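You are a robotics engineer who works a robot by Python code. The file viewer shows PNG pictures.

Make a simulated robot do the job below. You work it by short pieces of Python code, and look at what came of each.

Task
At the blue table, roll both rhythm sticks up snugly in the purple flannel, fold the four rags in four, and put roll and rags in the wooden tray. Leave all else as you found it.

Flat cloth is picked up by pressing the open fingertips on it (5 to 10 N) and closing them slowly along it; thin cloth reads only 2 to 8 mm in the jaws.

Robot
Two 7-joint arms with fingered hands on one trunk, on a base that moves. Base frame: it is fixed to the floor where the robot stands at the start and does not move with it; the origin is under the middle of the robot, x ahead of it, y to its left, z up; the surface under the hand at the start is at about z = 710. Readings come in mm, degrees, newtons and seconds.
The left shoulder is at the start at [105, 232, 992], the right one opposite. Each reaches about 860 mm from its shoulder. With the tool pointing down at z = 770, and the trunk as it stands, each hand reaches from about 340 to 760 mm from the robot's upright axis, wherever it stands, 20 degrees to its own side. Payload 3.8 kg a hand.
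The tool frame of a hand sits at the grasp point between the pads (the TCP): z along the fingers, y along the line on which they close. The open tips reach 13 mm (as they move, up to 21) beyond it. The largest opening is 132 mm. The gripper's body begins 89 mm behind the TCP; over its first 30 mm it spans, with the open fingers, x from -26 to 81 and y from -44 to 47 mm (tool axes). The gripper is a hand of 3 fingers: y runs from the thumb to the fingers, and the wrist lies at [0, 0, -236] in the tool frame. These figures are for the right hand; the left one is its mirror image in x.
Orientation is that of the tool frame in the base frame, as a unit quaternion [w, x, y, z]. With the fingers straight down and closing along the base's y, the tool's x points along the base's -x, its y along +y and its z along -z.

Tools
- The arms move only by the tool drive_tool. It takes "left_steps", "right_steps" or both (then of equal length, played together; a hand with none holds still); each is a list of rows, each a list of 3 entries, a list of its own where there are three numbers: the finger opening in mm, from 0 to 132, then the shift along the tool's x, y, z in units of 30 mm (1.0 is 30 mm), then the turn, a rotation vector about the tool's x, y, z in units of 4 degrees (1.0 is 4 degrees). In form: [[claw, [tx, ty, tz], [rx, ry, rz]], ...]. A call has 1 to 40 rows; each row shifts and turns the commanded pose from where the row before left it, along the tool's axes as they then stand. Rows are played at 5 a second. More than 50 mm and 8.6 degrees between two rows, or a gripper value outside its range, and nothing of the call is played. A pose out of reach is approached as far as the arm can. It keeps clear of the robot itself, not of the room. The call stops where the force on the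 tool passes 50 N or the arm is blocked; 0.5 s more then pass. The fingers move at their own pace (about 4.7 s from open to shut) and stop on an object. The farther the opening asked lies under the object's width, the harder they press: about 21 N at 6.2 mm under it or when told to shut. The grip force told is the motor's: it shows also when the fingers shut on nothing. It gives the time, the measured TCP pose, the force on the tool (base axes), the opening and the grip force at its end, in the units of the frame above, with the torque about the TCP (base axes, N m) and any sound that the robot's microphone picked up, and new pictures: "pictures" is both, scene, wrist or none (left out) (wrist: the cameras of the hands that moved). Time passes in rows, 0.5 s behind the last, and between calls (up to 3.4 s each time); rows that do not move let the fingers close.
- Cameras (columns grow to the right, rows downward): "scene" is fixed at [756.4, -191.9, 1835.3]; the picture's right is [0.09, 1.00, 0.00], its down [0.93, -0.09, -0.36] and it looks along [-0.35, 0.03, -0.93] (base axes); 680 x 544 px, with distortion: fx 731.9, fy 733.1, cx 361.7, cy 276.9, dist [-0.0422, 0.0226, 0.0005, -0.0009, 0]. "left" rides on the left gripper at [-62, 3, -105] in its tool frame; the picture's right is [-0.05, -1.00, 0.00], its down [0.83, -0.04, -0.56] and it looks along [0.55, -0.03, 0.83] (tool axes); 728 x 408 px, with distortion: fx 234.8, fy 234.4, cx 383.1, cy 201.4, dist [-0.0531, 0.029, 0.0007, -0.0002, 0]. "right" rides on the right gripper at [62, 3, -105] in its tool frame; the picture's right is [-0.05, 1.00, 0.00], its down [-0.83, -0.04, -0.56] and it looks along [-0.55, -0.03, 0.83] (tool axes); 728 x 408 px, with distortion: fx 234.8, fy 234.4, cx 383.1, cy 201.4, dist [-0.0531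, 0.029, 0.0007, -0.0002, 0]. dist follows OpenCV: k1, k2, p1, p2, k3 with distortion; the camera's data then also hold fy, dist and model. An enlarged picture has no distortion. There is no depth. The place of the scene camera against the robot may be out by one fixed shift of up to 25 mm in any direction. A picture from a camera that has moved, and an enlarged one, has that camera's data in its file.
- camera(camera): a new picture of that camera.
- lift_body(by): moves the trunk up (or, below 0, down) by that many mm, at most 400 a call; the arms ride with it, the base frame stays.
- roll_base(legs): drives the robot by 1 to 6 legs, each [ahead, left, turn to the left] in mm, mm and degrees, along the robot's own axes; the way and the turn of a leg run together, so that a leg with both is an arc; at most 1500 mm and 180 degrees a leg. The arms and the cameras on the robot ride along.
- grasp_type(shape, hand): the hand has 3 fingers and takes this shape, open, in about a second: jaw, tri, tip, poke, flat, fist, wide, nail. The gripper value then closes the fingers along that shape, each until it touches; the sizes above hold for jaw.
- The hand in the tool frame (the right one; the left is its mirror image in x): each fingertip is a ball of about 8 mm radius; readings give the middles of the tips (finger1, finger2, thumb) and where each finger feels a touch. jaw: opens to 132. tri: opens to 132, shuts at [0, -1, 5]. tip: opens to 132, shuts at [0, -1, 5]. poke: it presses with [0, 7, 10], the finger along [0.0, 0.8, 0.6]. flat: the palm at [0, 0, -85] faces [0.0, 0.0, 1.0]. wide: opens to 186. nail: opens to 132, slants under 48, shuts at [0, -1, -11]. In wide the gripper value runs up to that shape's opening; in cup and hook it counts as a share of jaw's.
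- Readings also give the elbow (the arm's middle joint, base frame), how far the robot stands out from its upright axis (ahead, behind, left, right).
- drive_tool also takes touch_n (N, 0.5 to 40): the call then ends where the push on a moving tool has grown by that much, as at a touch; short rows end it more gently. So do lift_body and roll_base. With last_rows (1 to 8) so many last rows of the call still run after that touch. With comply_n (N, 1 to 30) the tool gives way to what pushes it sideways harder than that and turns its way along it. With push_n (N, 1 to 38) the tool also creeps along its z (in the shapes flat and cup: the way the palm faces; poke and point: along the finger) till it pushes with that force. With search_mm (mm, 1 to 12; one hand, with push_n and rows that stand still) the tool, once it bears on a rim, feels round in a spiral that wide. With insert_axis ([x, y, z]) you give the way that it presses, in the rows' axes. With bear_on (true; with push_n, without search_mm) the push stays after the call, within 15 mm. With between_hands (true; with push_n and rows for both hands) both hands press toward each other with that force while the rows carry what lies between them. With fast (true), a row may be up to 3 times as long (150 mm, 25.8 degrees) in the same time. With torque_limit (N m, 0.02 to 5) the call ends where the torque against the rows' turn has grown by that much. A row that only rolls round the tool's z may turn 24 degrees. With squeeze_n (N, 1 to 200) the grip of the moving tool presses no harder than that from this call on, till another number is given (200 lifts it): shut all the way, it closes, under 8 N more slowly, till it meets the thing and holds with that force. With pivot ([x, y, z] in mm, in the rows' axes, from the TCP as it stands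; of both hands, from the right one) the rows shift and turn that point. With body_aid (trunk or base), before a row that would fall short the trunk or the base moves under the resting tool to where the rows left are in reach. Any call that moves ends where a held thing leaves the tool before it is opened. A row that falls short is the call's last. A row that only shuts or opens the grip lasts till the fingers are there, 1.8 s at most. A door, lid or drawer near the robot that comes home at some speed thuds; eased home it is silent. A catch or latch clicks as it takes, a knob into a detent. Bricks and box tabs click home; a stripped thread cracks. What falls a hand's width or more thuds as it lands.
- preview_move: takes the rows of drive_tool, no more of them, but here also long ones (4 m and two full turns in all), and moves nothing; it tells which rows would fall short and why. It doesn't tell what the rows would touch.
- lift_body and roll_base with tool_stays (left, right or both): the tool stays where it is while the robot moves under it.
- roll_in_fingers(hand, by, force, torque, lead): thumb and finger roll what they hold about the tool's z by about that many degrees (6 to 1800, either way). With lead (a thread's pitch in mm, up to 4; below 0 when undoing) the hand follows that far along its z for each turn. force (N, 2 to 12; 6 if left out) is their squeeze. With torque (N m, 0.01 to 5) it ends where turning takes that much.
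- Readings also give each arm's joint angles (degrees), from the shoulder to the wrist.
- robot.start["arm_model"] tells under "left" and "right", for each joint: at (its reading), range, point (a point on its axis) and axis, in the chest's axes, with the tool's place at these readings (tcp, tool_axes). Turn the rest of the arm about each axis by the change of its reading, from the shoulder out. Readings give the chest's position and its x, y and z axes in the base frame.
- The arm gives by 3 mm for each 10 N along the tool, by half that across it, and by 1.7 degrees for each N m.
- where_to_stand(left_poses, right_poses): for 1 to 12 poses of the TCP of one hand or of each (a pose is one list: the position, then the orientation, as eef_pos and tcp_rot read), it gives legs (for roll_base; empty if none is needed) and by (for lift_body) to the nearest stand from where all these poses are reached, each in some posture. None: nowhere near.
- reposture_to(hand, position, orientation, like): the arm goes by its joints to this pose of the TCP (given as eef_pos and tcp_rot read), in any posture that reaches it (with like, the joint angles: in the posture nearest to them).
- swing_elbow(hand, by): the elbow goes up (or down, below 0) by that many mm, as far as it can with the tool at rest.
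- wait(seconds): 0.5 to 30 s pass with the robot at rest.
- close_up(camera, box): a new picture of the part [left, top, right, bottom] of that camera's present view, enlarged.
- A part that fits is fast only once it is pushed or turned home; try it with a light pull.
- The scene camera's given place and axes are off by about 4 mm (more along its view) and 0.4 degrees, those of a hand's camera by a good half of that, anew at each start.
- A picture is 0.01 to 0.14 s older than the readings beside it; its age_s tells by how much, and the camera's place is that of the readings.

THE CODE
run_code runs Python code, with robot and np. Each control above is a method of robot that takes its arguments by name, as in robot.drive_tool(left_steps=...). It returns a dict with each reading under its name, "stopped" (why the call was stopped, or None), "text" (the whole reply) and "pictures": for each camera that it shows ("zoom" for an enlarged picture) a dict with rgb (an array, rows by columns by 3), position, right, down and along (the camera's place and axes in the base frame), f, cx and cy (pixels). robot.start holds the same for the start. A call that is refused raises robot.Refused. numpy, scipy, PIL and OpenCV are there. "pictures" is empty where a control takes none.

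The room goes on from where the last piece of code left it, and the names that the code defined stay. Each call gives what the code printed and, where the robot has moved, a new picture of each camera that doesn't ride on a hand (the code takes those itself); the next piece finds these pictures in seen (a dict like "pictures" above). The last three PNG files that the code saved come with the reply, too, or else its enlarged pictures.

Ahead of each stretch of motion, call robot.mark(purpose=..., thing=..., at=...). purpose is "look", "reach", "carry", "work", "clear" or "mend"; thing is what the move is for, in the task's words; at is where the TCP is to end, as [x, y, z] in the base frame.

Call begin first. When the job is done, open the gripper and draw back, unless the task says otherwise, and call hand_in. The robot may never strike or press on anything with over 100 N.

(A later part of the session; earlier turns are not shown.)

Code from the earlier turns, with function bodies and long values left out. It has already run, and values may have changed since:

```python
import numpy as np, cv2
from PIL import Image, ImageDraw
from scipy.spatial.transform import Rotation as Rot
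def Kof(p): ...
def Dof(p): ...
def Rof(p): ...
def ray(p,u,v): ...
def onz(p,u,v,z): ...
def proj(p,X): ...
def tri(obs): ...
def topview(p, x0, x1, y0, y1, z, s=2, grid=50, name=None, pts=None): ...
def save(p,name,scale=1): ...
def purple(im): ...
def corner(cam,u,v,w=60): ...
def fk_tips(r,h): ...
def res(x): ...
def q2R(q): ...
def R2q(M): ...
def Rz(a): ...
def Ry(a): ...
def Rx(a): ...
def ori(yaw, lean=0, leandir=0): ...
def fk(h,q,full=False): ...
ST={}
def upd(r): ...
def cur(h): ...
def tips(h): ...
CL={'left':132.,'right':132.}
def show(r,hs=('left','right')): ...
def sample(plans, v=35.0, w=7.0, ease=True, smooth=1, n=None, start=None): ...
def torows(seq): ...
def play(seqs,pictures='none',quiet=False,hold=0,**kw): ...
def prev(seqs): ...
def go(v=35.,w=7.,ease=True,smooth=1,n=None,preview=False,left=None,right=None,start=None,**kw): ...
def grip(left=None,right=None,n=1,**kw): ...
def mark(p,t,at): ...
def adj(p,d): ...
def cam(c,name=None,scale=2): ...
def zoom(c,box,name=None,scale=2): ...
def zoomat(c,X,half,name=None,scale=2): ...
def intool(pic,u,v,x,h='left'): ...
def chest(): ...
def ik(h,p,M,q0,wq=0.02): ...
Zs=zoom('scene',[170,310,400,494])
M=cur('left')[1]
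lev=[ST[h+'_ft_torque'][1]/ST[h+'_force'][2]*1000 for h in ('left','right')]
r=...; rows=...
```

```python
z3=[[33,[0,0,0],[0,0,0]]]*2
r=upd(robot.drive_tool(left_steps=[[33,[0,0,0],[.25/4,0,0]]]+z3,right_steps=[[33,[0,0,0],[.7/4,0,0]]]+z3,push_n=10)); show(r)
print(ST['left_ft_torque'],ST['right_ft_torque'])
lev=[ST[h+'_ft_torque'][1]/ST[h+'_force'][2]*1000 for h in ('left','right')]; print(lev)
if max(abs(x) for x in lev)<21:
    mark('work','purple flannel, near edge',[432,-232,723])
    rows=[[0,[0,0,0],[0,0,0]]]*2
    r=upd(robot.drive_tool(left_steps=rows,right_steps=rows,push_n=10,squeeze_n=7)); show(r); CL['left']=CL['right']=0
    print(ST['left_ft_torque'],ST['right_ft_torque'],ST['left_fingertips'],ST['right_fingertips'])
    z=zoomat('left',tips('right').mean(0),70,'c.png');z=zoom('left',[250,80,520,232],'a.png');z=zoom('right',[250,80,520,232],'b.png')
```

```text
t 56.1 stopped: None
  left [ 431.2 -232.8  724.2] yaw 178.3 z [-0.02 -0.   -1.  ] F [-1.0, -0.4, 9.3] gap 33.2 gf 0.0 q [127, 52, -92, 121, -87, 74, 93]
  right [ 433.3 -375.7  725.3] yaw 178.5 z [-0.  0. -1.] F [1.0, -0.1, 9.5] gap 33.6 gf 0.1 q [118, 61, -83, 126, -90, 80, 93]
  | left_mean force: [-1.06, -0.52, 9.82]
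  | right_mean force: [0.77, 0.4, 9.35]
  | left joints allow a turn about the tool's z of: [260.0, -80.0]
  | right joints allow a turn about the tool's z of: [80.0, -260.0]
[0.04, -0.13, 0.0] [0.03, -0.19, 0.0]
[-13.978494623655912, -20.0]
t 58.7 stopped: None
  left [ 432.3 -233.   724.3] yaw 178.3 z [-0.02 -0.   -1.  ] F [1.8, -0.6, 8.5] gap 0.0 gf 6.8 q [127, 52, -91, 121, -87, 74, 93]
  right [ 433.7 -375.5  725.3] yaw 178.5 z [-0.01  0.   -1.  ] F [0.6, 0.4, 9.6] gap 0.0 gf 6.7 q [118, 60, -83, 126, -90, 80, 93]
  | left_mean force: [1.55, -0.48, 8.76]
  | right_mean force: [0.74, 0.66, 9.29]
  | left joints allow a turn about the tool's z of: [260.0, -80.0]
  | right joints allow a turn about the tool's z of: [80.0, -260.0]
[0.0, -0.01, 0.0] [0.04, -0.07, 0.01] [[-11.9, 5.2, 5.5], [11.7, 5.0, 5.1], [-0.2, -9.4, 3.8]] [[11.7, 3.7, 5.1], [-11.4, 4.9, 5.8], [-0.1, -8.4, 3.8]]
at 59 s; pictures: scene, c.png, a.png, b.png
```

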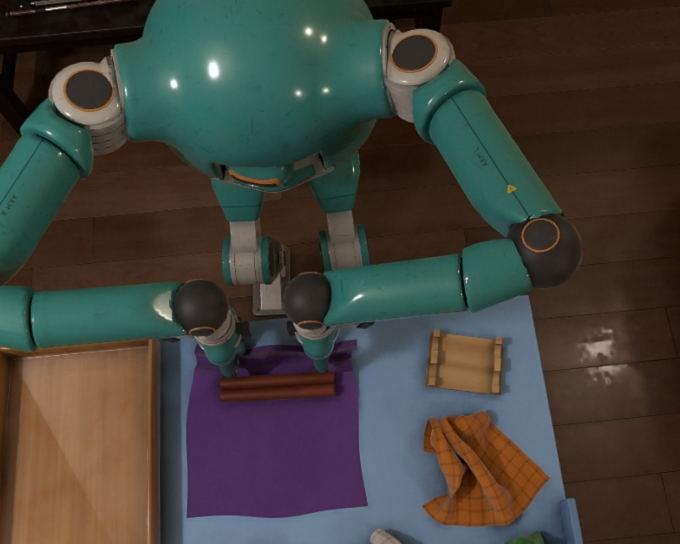

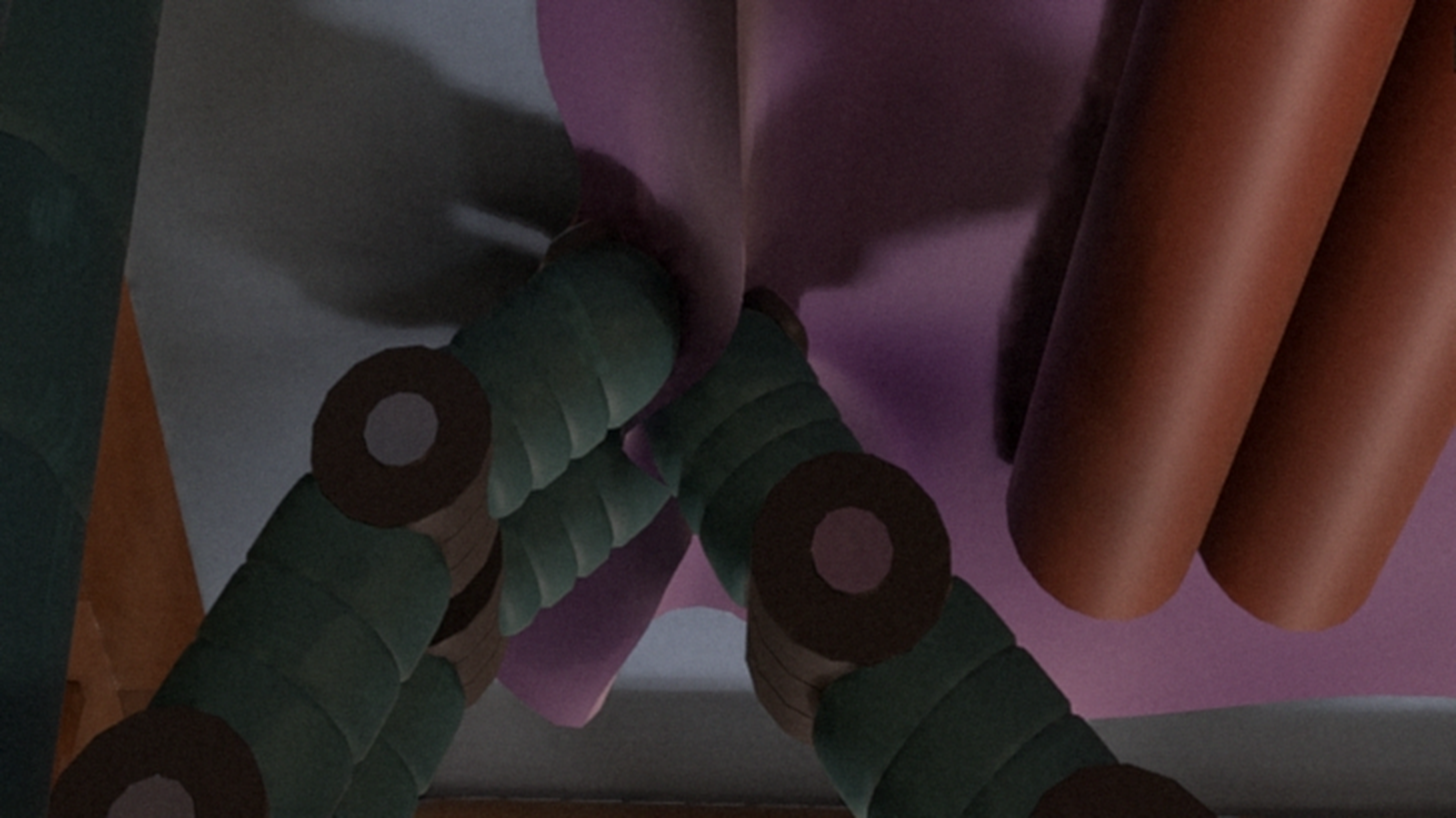

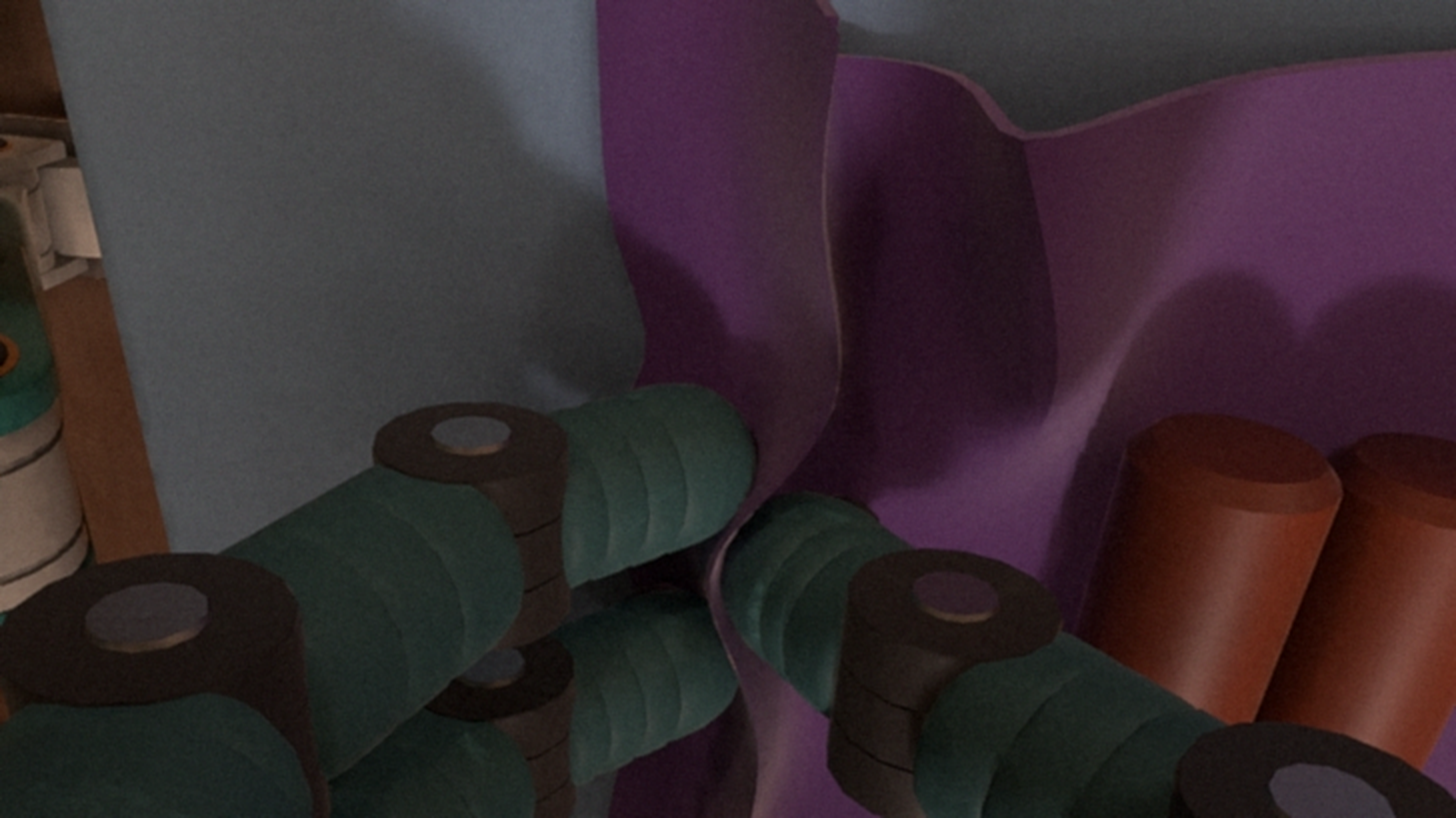

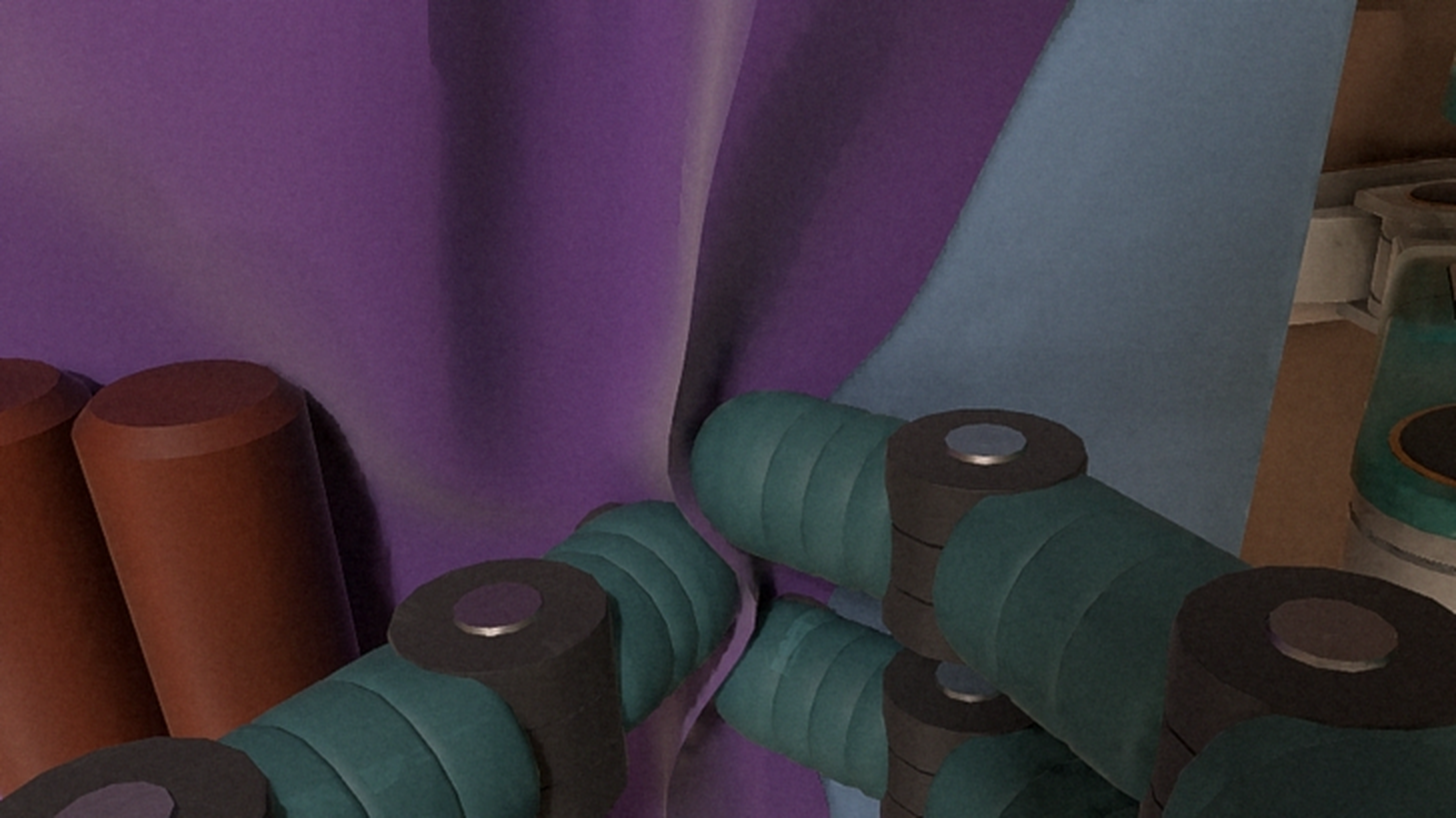

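```python
WL=cam('left'); WR=cam('right')
zl=zoom('left',[250,80,520,232]); zr=zoom('right',[250,80,520,232])
print('rear stick end, left cam',onz(zl,1230/2,490/2,720).round(1),' right cam',onz(zr,195/2,435/2,720).round(1))
S2=cam('scene'); print([onz(S2,u,v,720).round(1) for u,v in [(222,384),(333,378),(222,396),(333,390)]])
def flap(y,dx):
    out=[]
    for x,z,l,v in [(436,738,2,8),(452,752,8,10),(480,754,16,10),(510,749,22,8)]:
        out.append(([x+dx,y-(x-432)*0.03,z],ori(178.3,l,178.3),0,v))
    return out
mark('work','purple flannel over the rhythm sticks',[510,-234,749])
r=go(left=flap(-233,0),right=flap(-375.5,1),v=10)
WL=cam('left','a.png'); WR=cam('right','b.png')
```

```text
rear stick end, left cam [ 482.4 -223.1  720. ]  right cam [ 481.7 -394.   720. ]
[array([ 476.5, -389.2,  720. ]), array([ 484.9, -217.2,  720. ]), array([ 495.3, -389.9,  720. ]), array([ 503.7, -218.8,  720. ])]
t 61.5 stopped: None
  left [ 509.7 -235.3  746.1] yaw 178.3 z [-0.38  0.01 -0.92] F [0.4, 0.2, 4.4] gap 0.0 gf 6.4 q [123, 44, -87, 82, -64, 91, 61]
  right [ 510.  -378.7  745.4] yaw 178.2 z [-0.38  0.01 -0.92] F [-0.5, 0.1, 1.6] gap 0.0 gf 7.3 q [117, 51, -80, 87, -68, 95, 63]
  | left joints allow a turn about the tool's z of: [240.0, -140.0]
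  | right joints allow a turn about the tool's z of: [140.0, -240.0]
  err left [-0.3  0.  -2.9] 0.5
  err right [-1.  -0.9 -3.6] 0.6
at 62 s; pictures: scene, a.png, b.png
```

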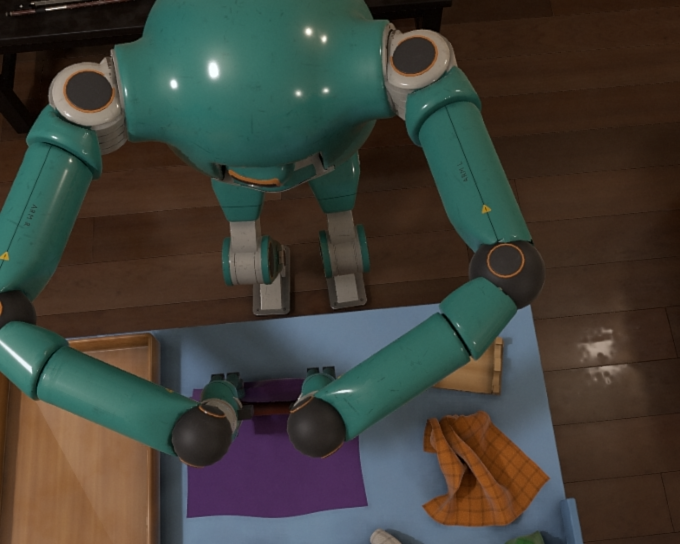

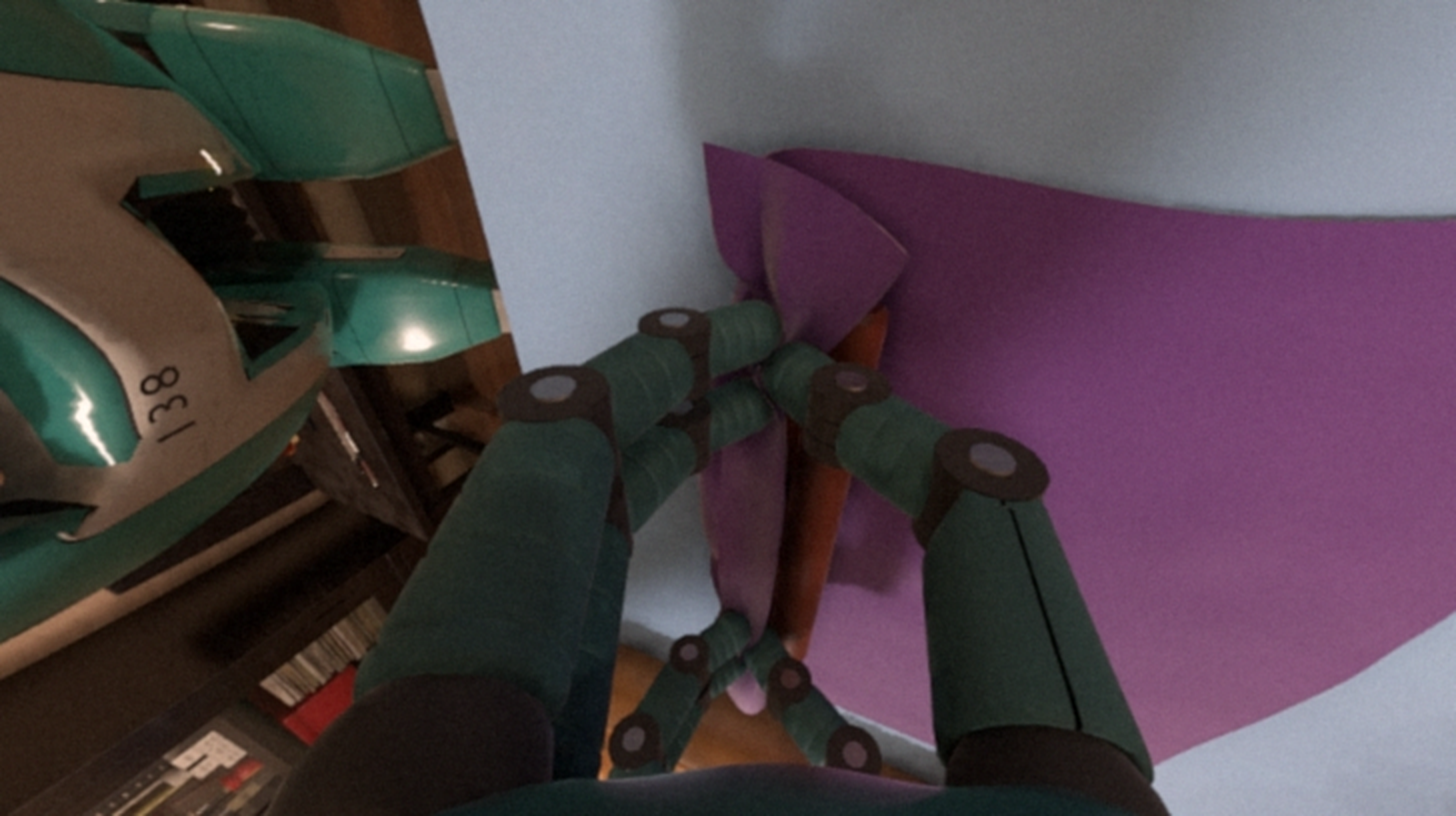

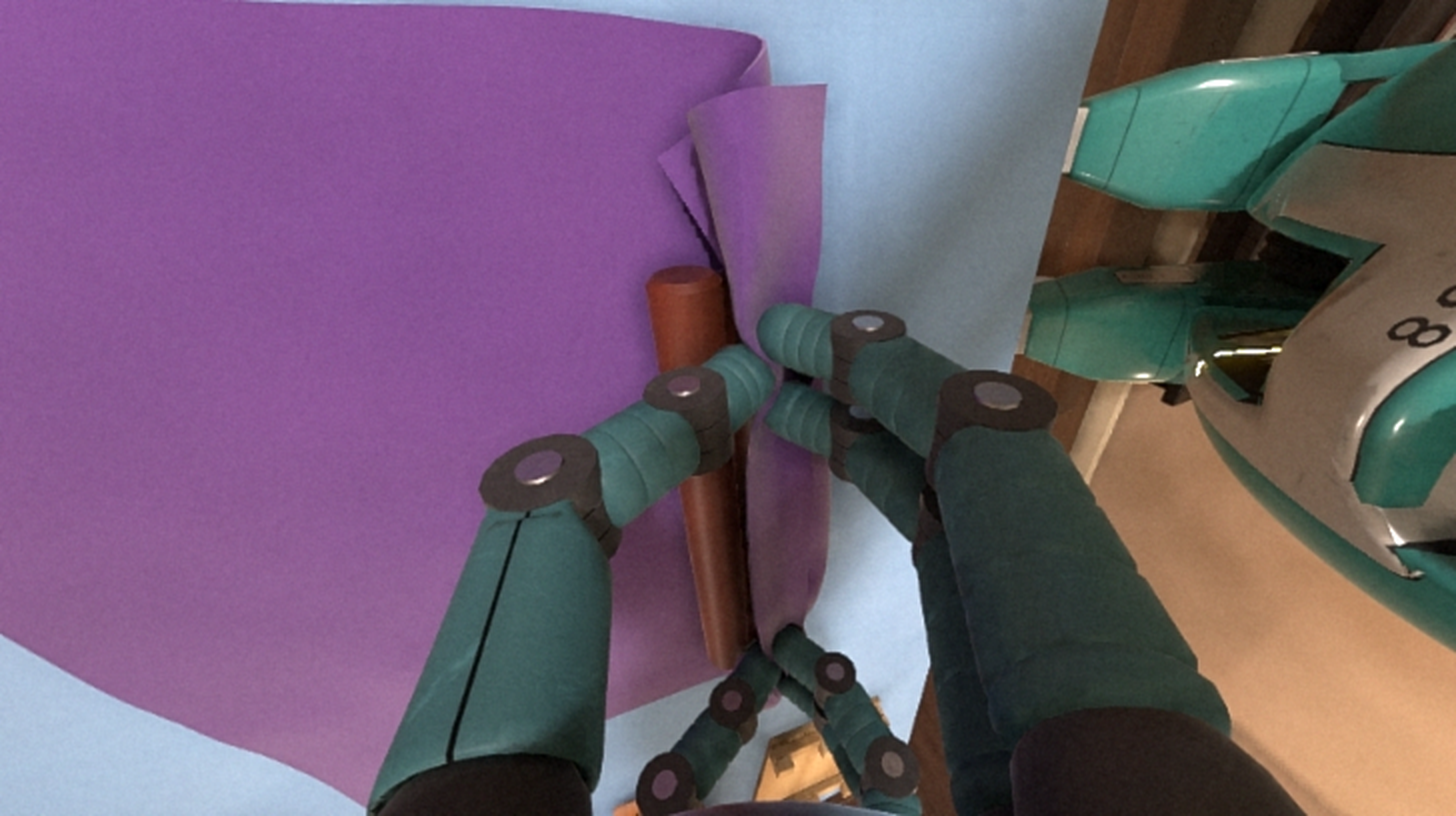

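```python
print('front stick end R',onz(WR,685/2,292/2,720).round(1),'far end',onz(WR,720/2,650/2,720).round(1),' L',onz(WL,800/2,560/2,720).round(1))
zl=zoom('left',[280,50,500,174],'a.png'); zr=zoom('right',[260,5,480,129],'b.png')
Zs=zoom('scene',[170,340,400,524],'c.png')
```

```text
front stick end R [ 522.  -397.1  720. ] far end [ 537.4 -223.1  720. ]  L [ 517.4 -334.   720. ]
at 62 s; pictures: a.png, b.png, c.png
```

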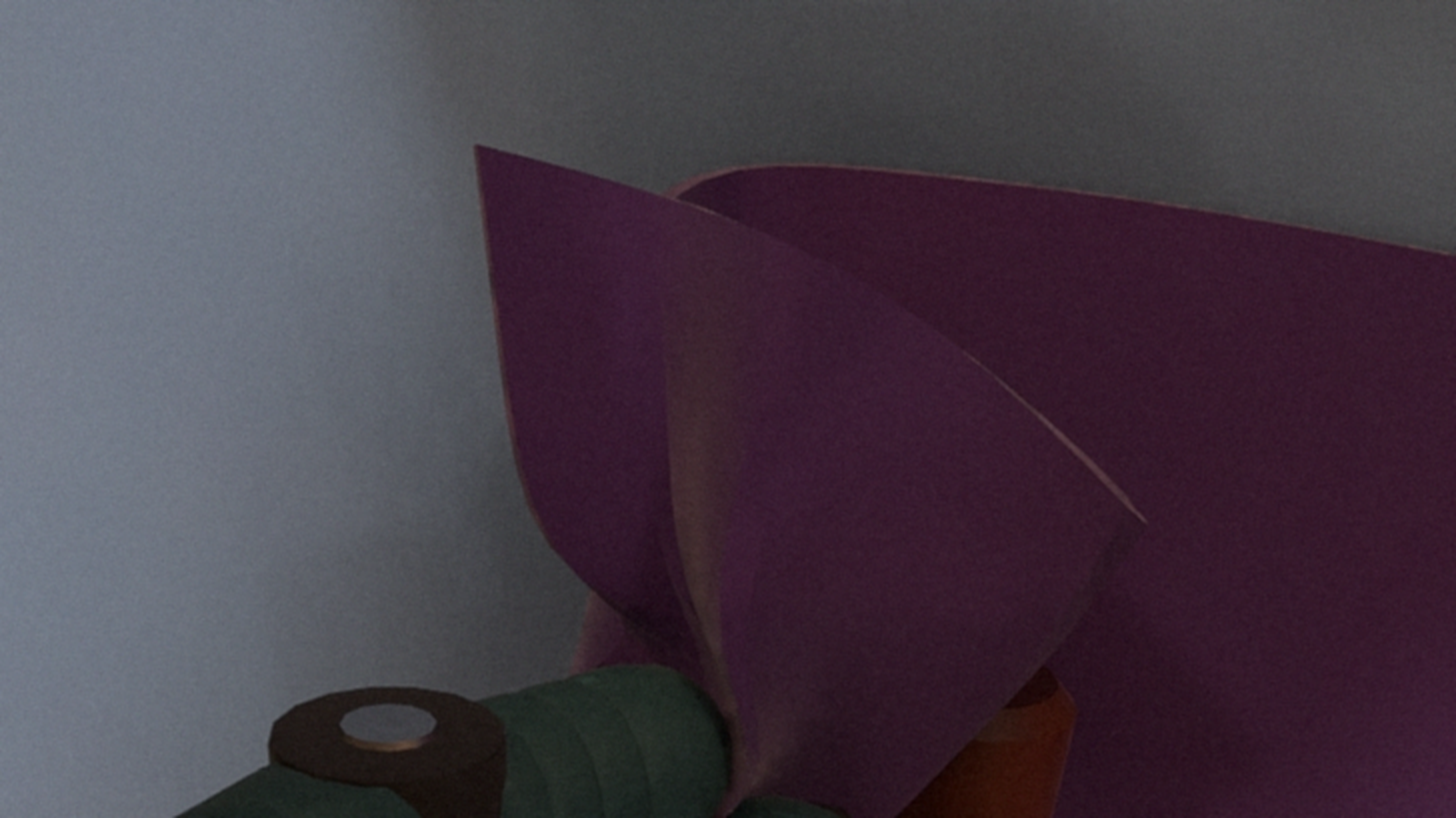

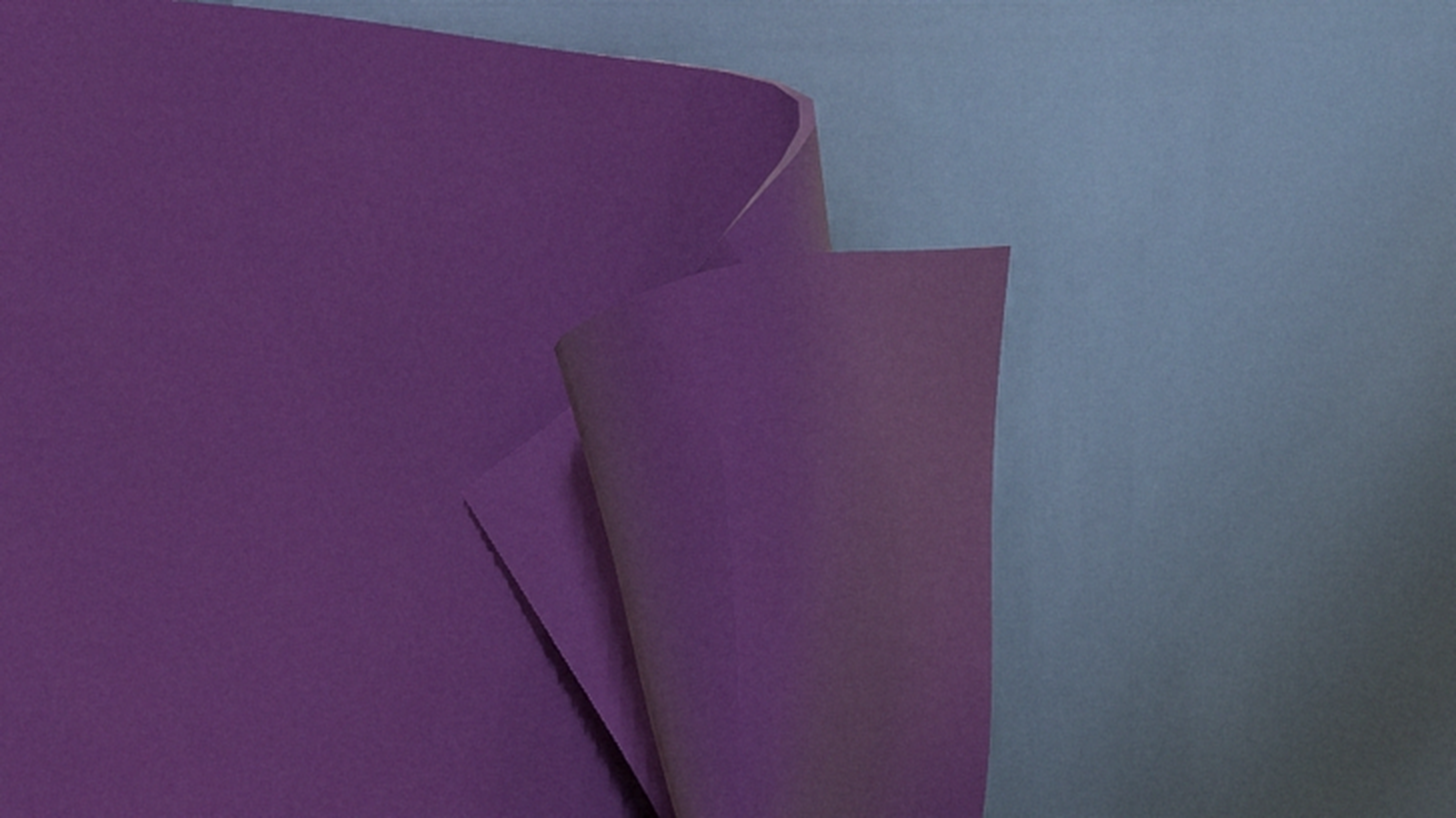

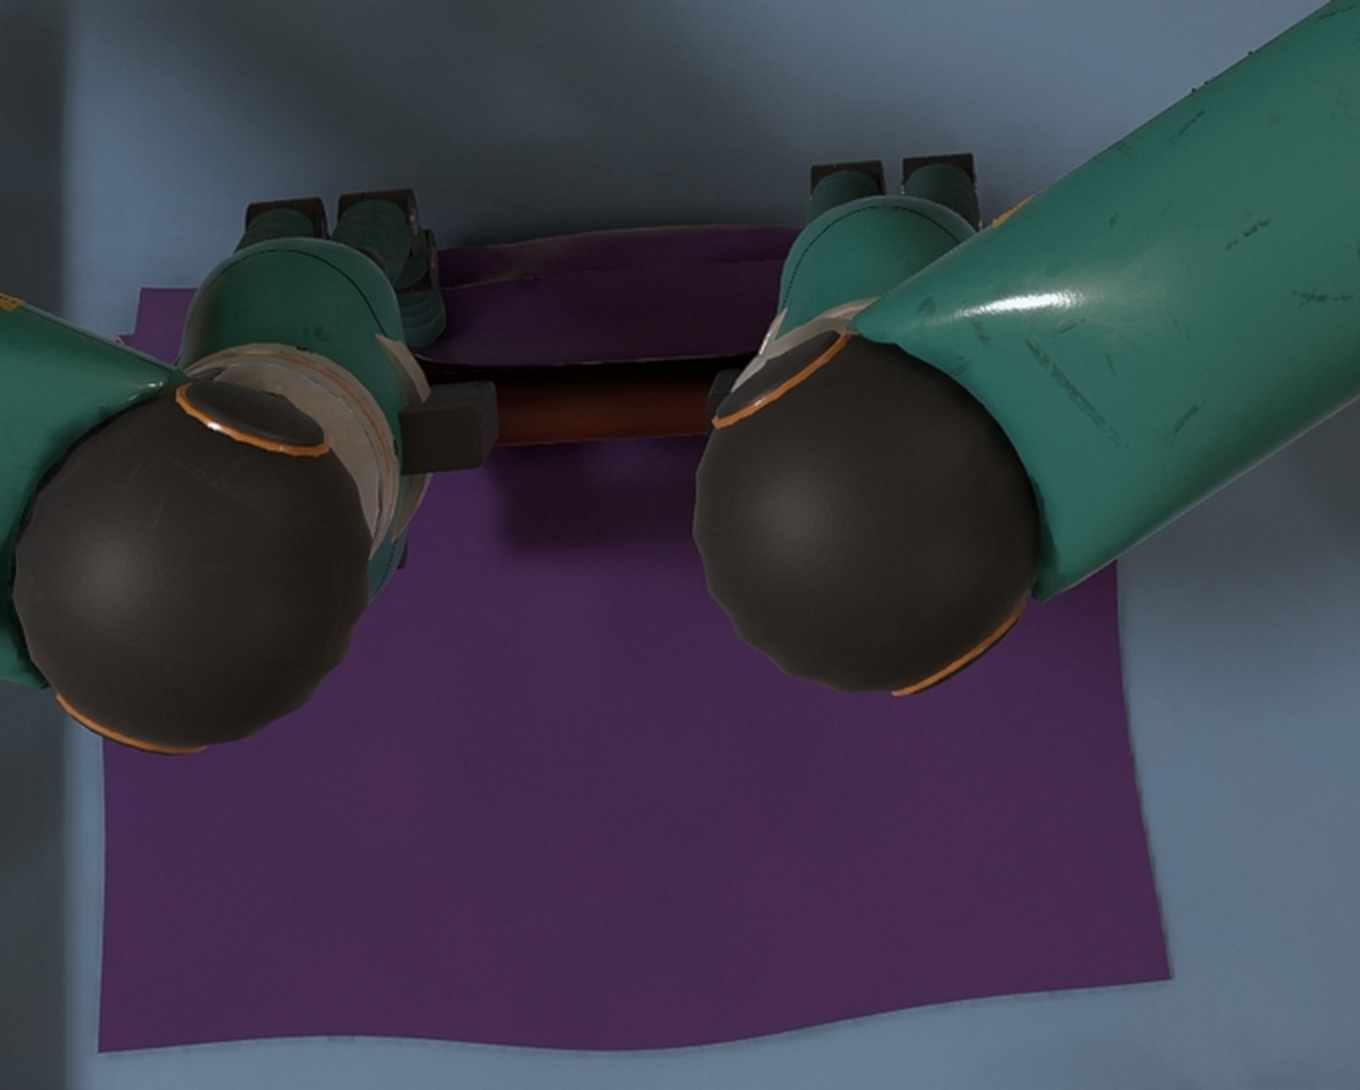

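```python
def bright(p,name,scale=2,g=0.6):
    im=(255*(p['rgb']/255.)**g).astype(np.uint8); I=Image.fromarray(im); I=I.resize((int(I.width*scale),int(I.height*scale)),Image.LANCZOS); I.save(name)
zl=zoom('left',[260,190,520,336]); zr=zoom('right',[260,190,520,336]); bright(zl,'a.png'); bright(zr,'b.png')
Zs=zoomat('scene',[505,-305,725],60); bright(Zs,'c.png',2,0.5)
```

```text
at 62 s; pictures: a.png, b.png, c.png
```

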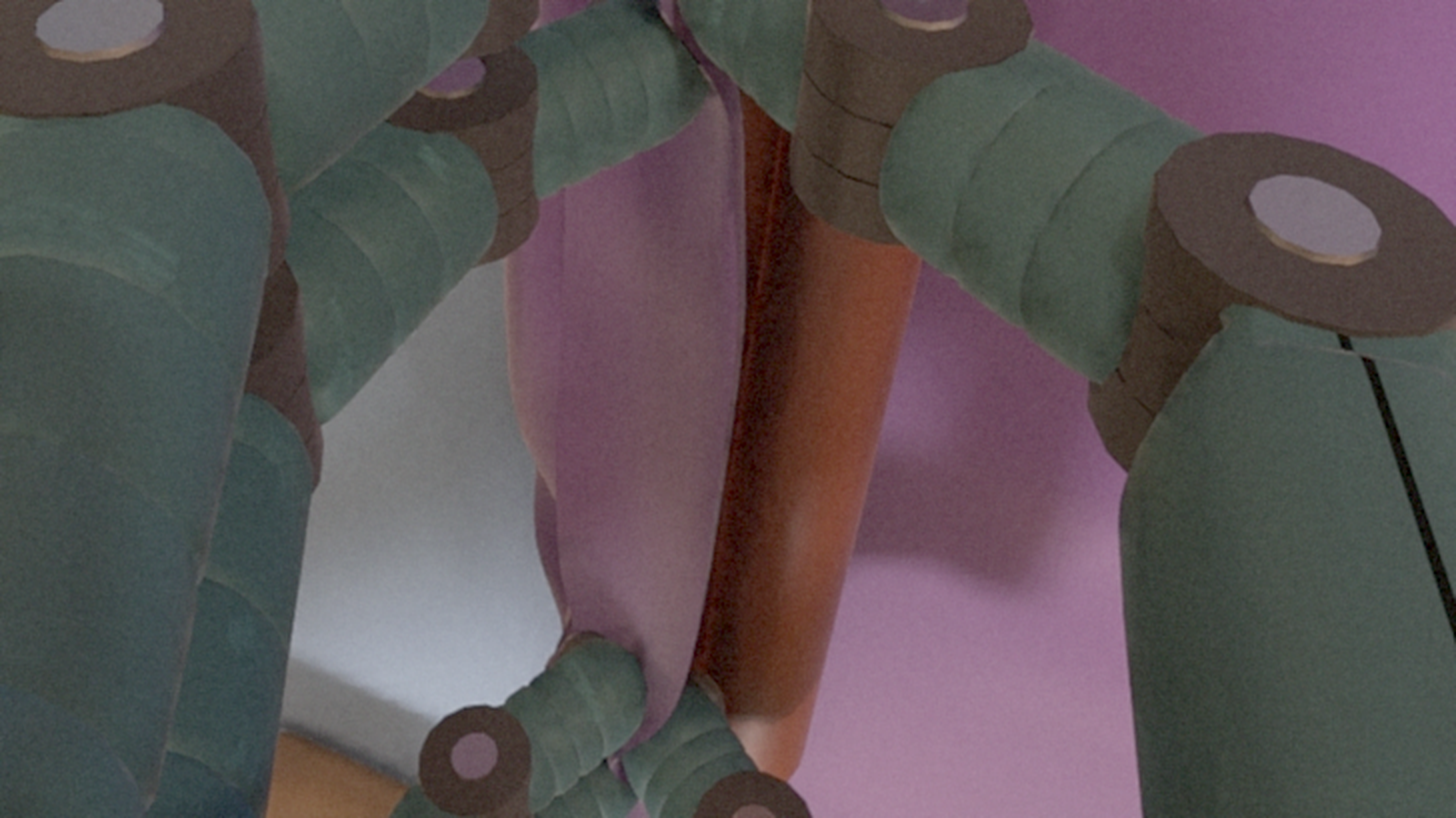

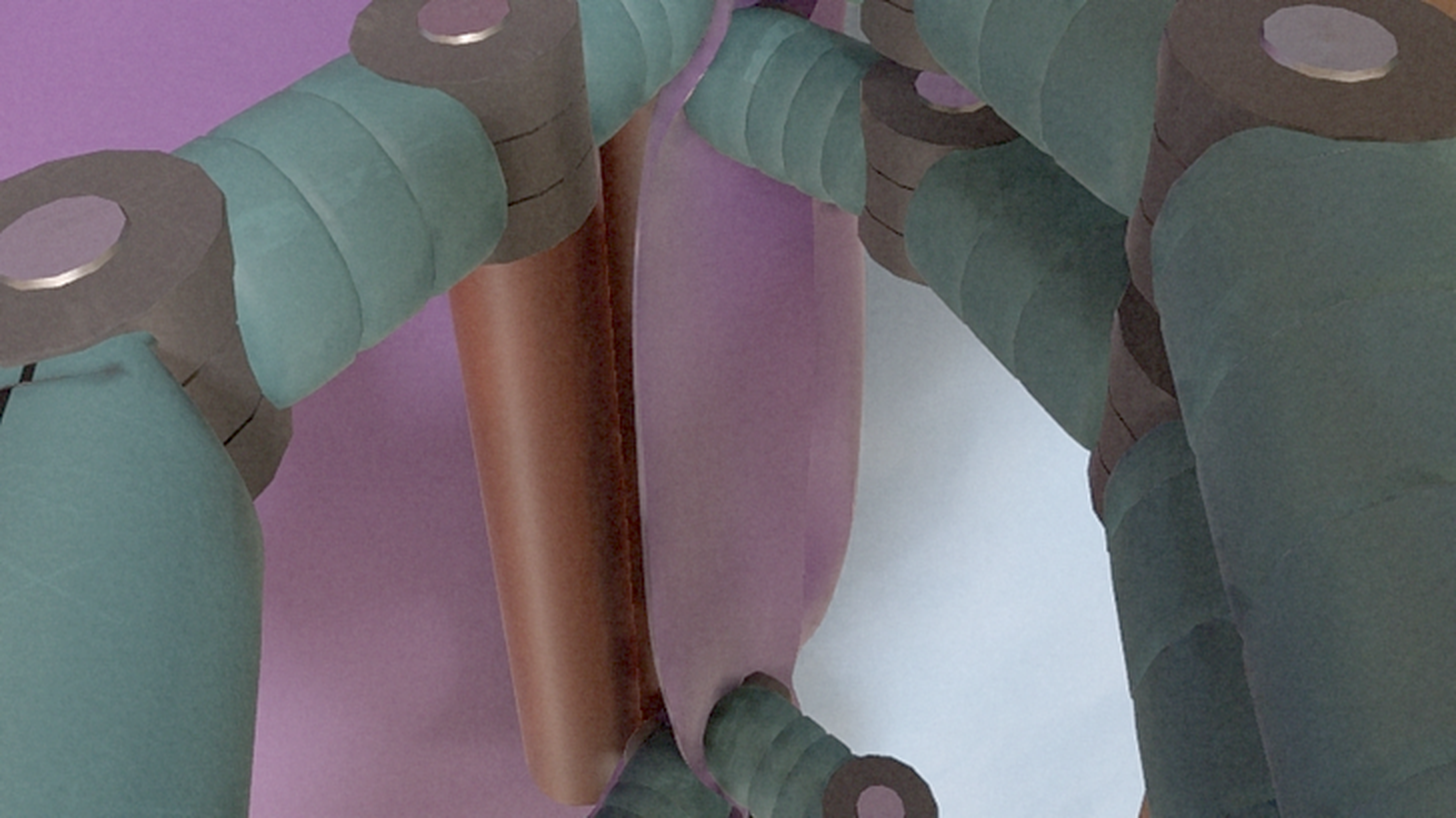

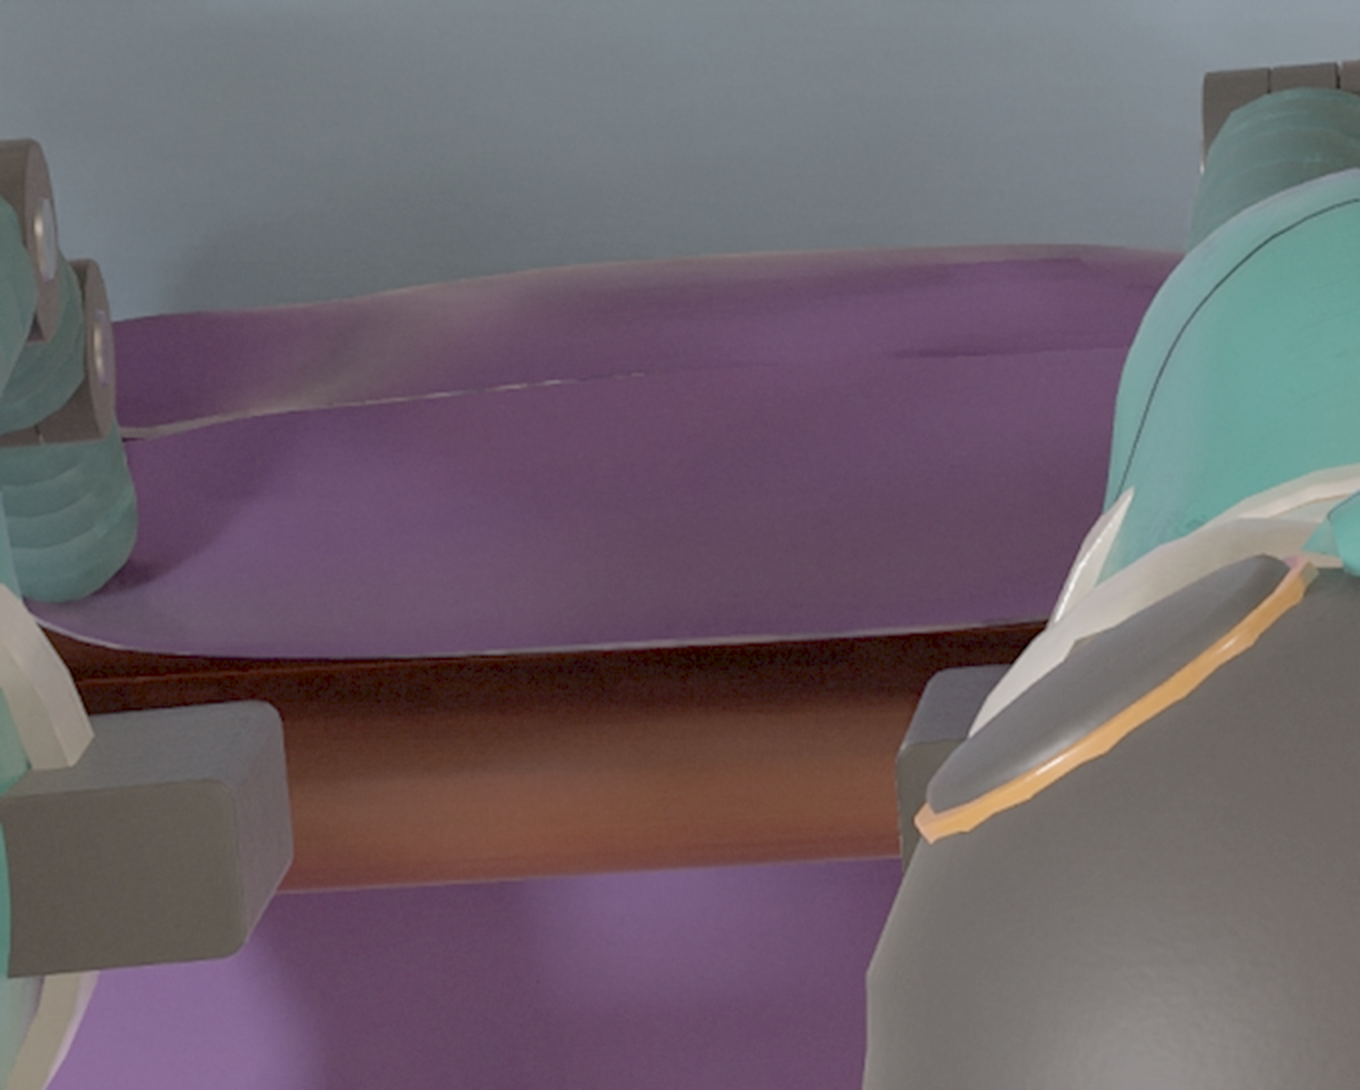

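```python
mark('work','purple flannel over the rhythm sticks',[550,-235,751])
M=ori(178.3,24,178.3)
r=go(left=[([512,-235,755],M,0),([535,-235,756],M,0),([549,-235.5,753],M,0)],right=[([512,-379,755],M,0),([535,-380,756],M,0),([549,-380.5,753],M,0)],v=8)
WL=cam('left'); WR=cam('right'); bright(WL,'a.png'); bright(WR,'b.png')
Zs=zoomat('scene',[530,-305,725],170); bright(Zs,'c.png',2,0.5)
```

```text
t 63.2 stopped: None
  left [ 549.  -235.4  750.5] yaw 178.3 z [-0.41  0.01 -0.91] F [0.3, -0.7, 0.1] gap 0.0 gf 7.1 q [124, 38, -87, 67, -63, 97, 53]
  right [ 549.5 -380.6  752.7] yaw 178.2 z [-0.4   0.01 -0.91] F [0.0, 0.3, -0.1] gap 0.0 gf 6.9 q [118, 47, -80, 74, -68, 99, 55]
  | left joints allow a turn about the tool's z of: [230.0, -140.0]
  | right joints allow a turn about the tool's z of: [120.0, -230.0]
  err left [ 0.   0.1 -2.5] 0.1
at 63 s; pictures: scene, a.png, b.png, c.png
```

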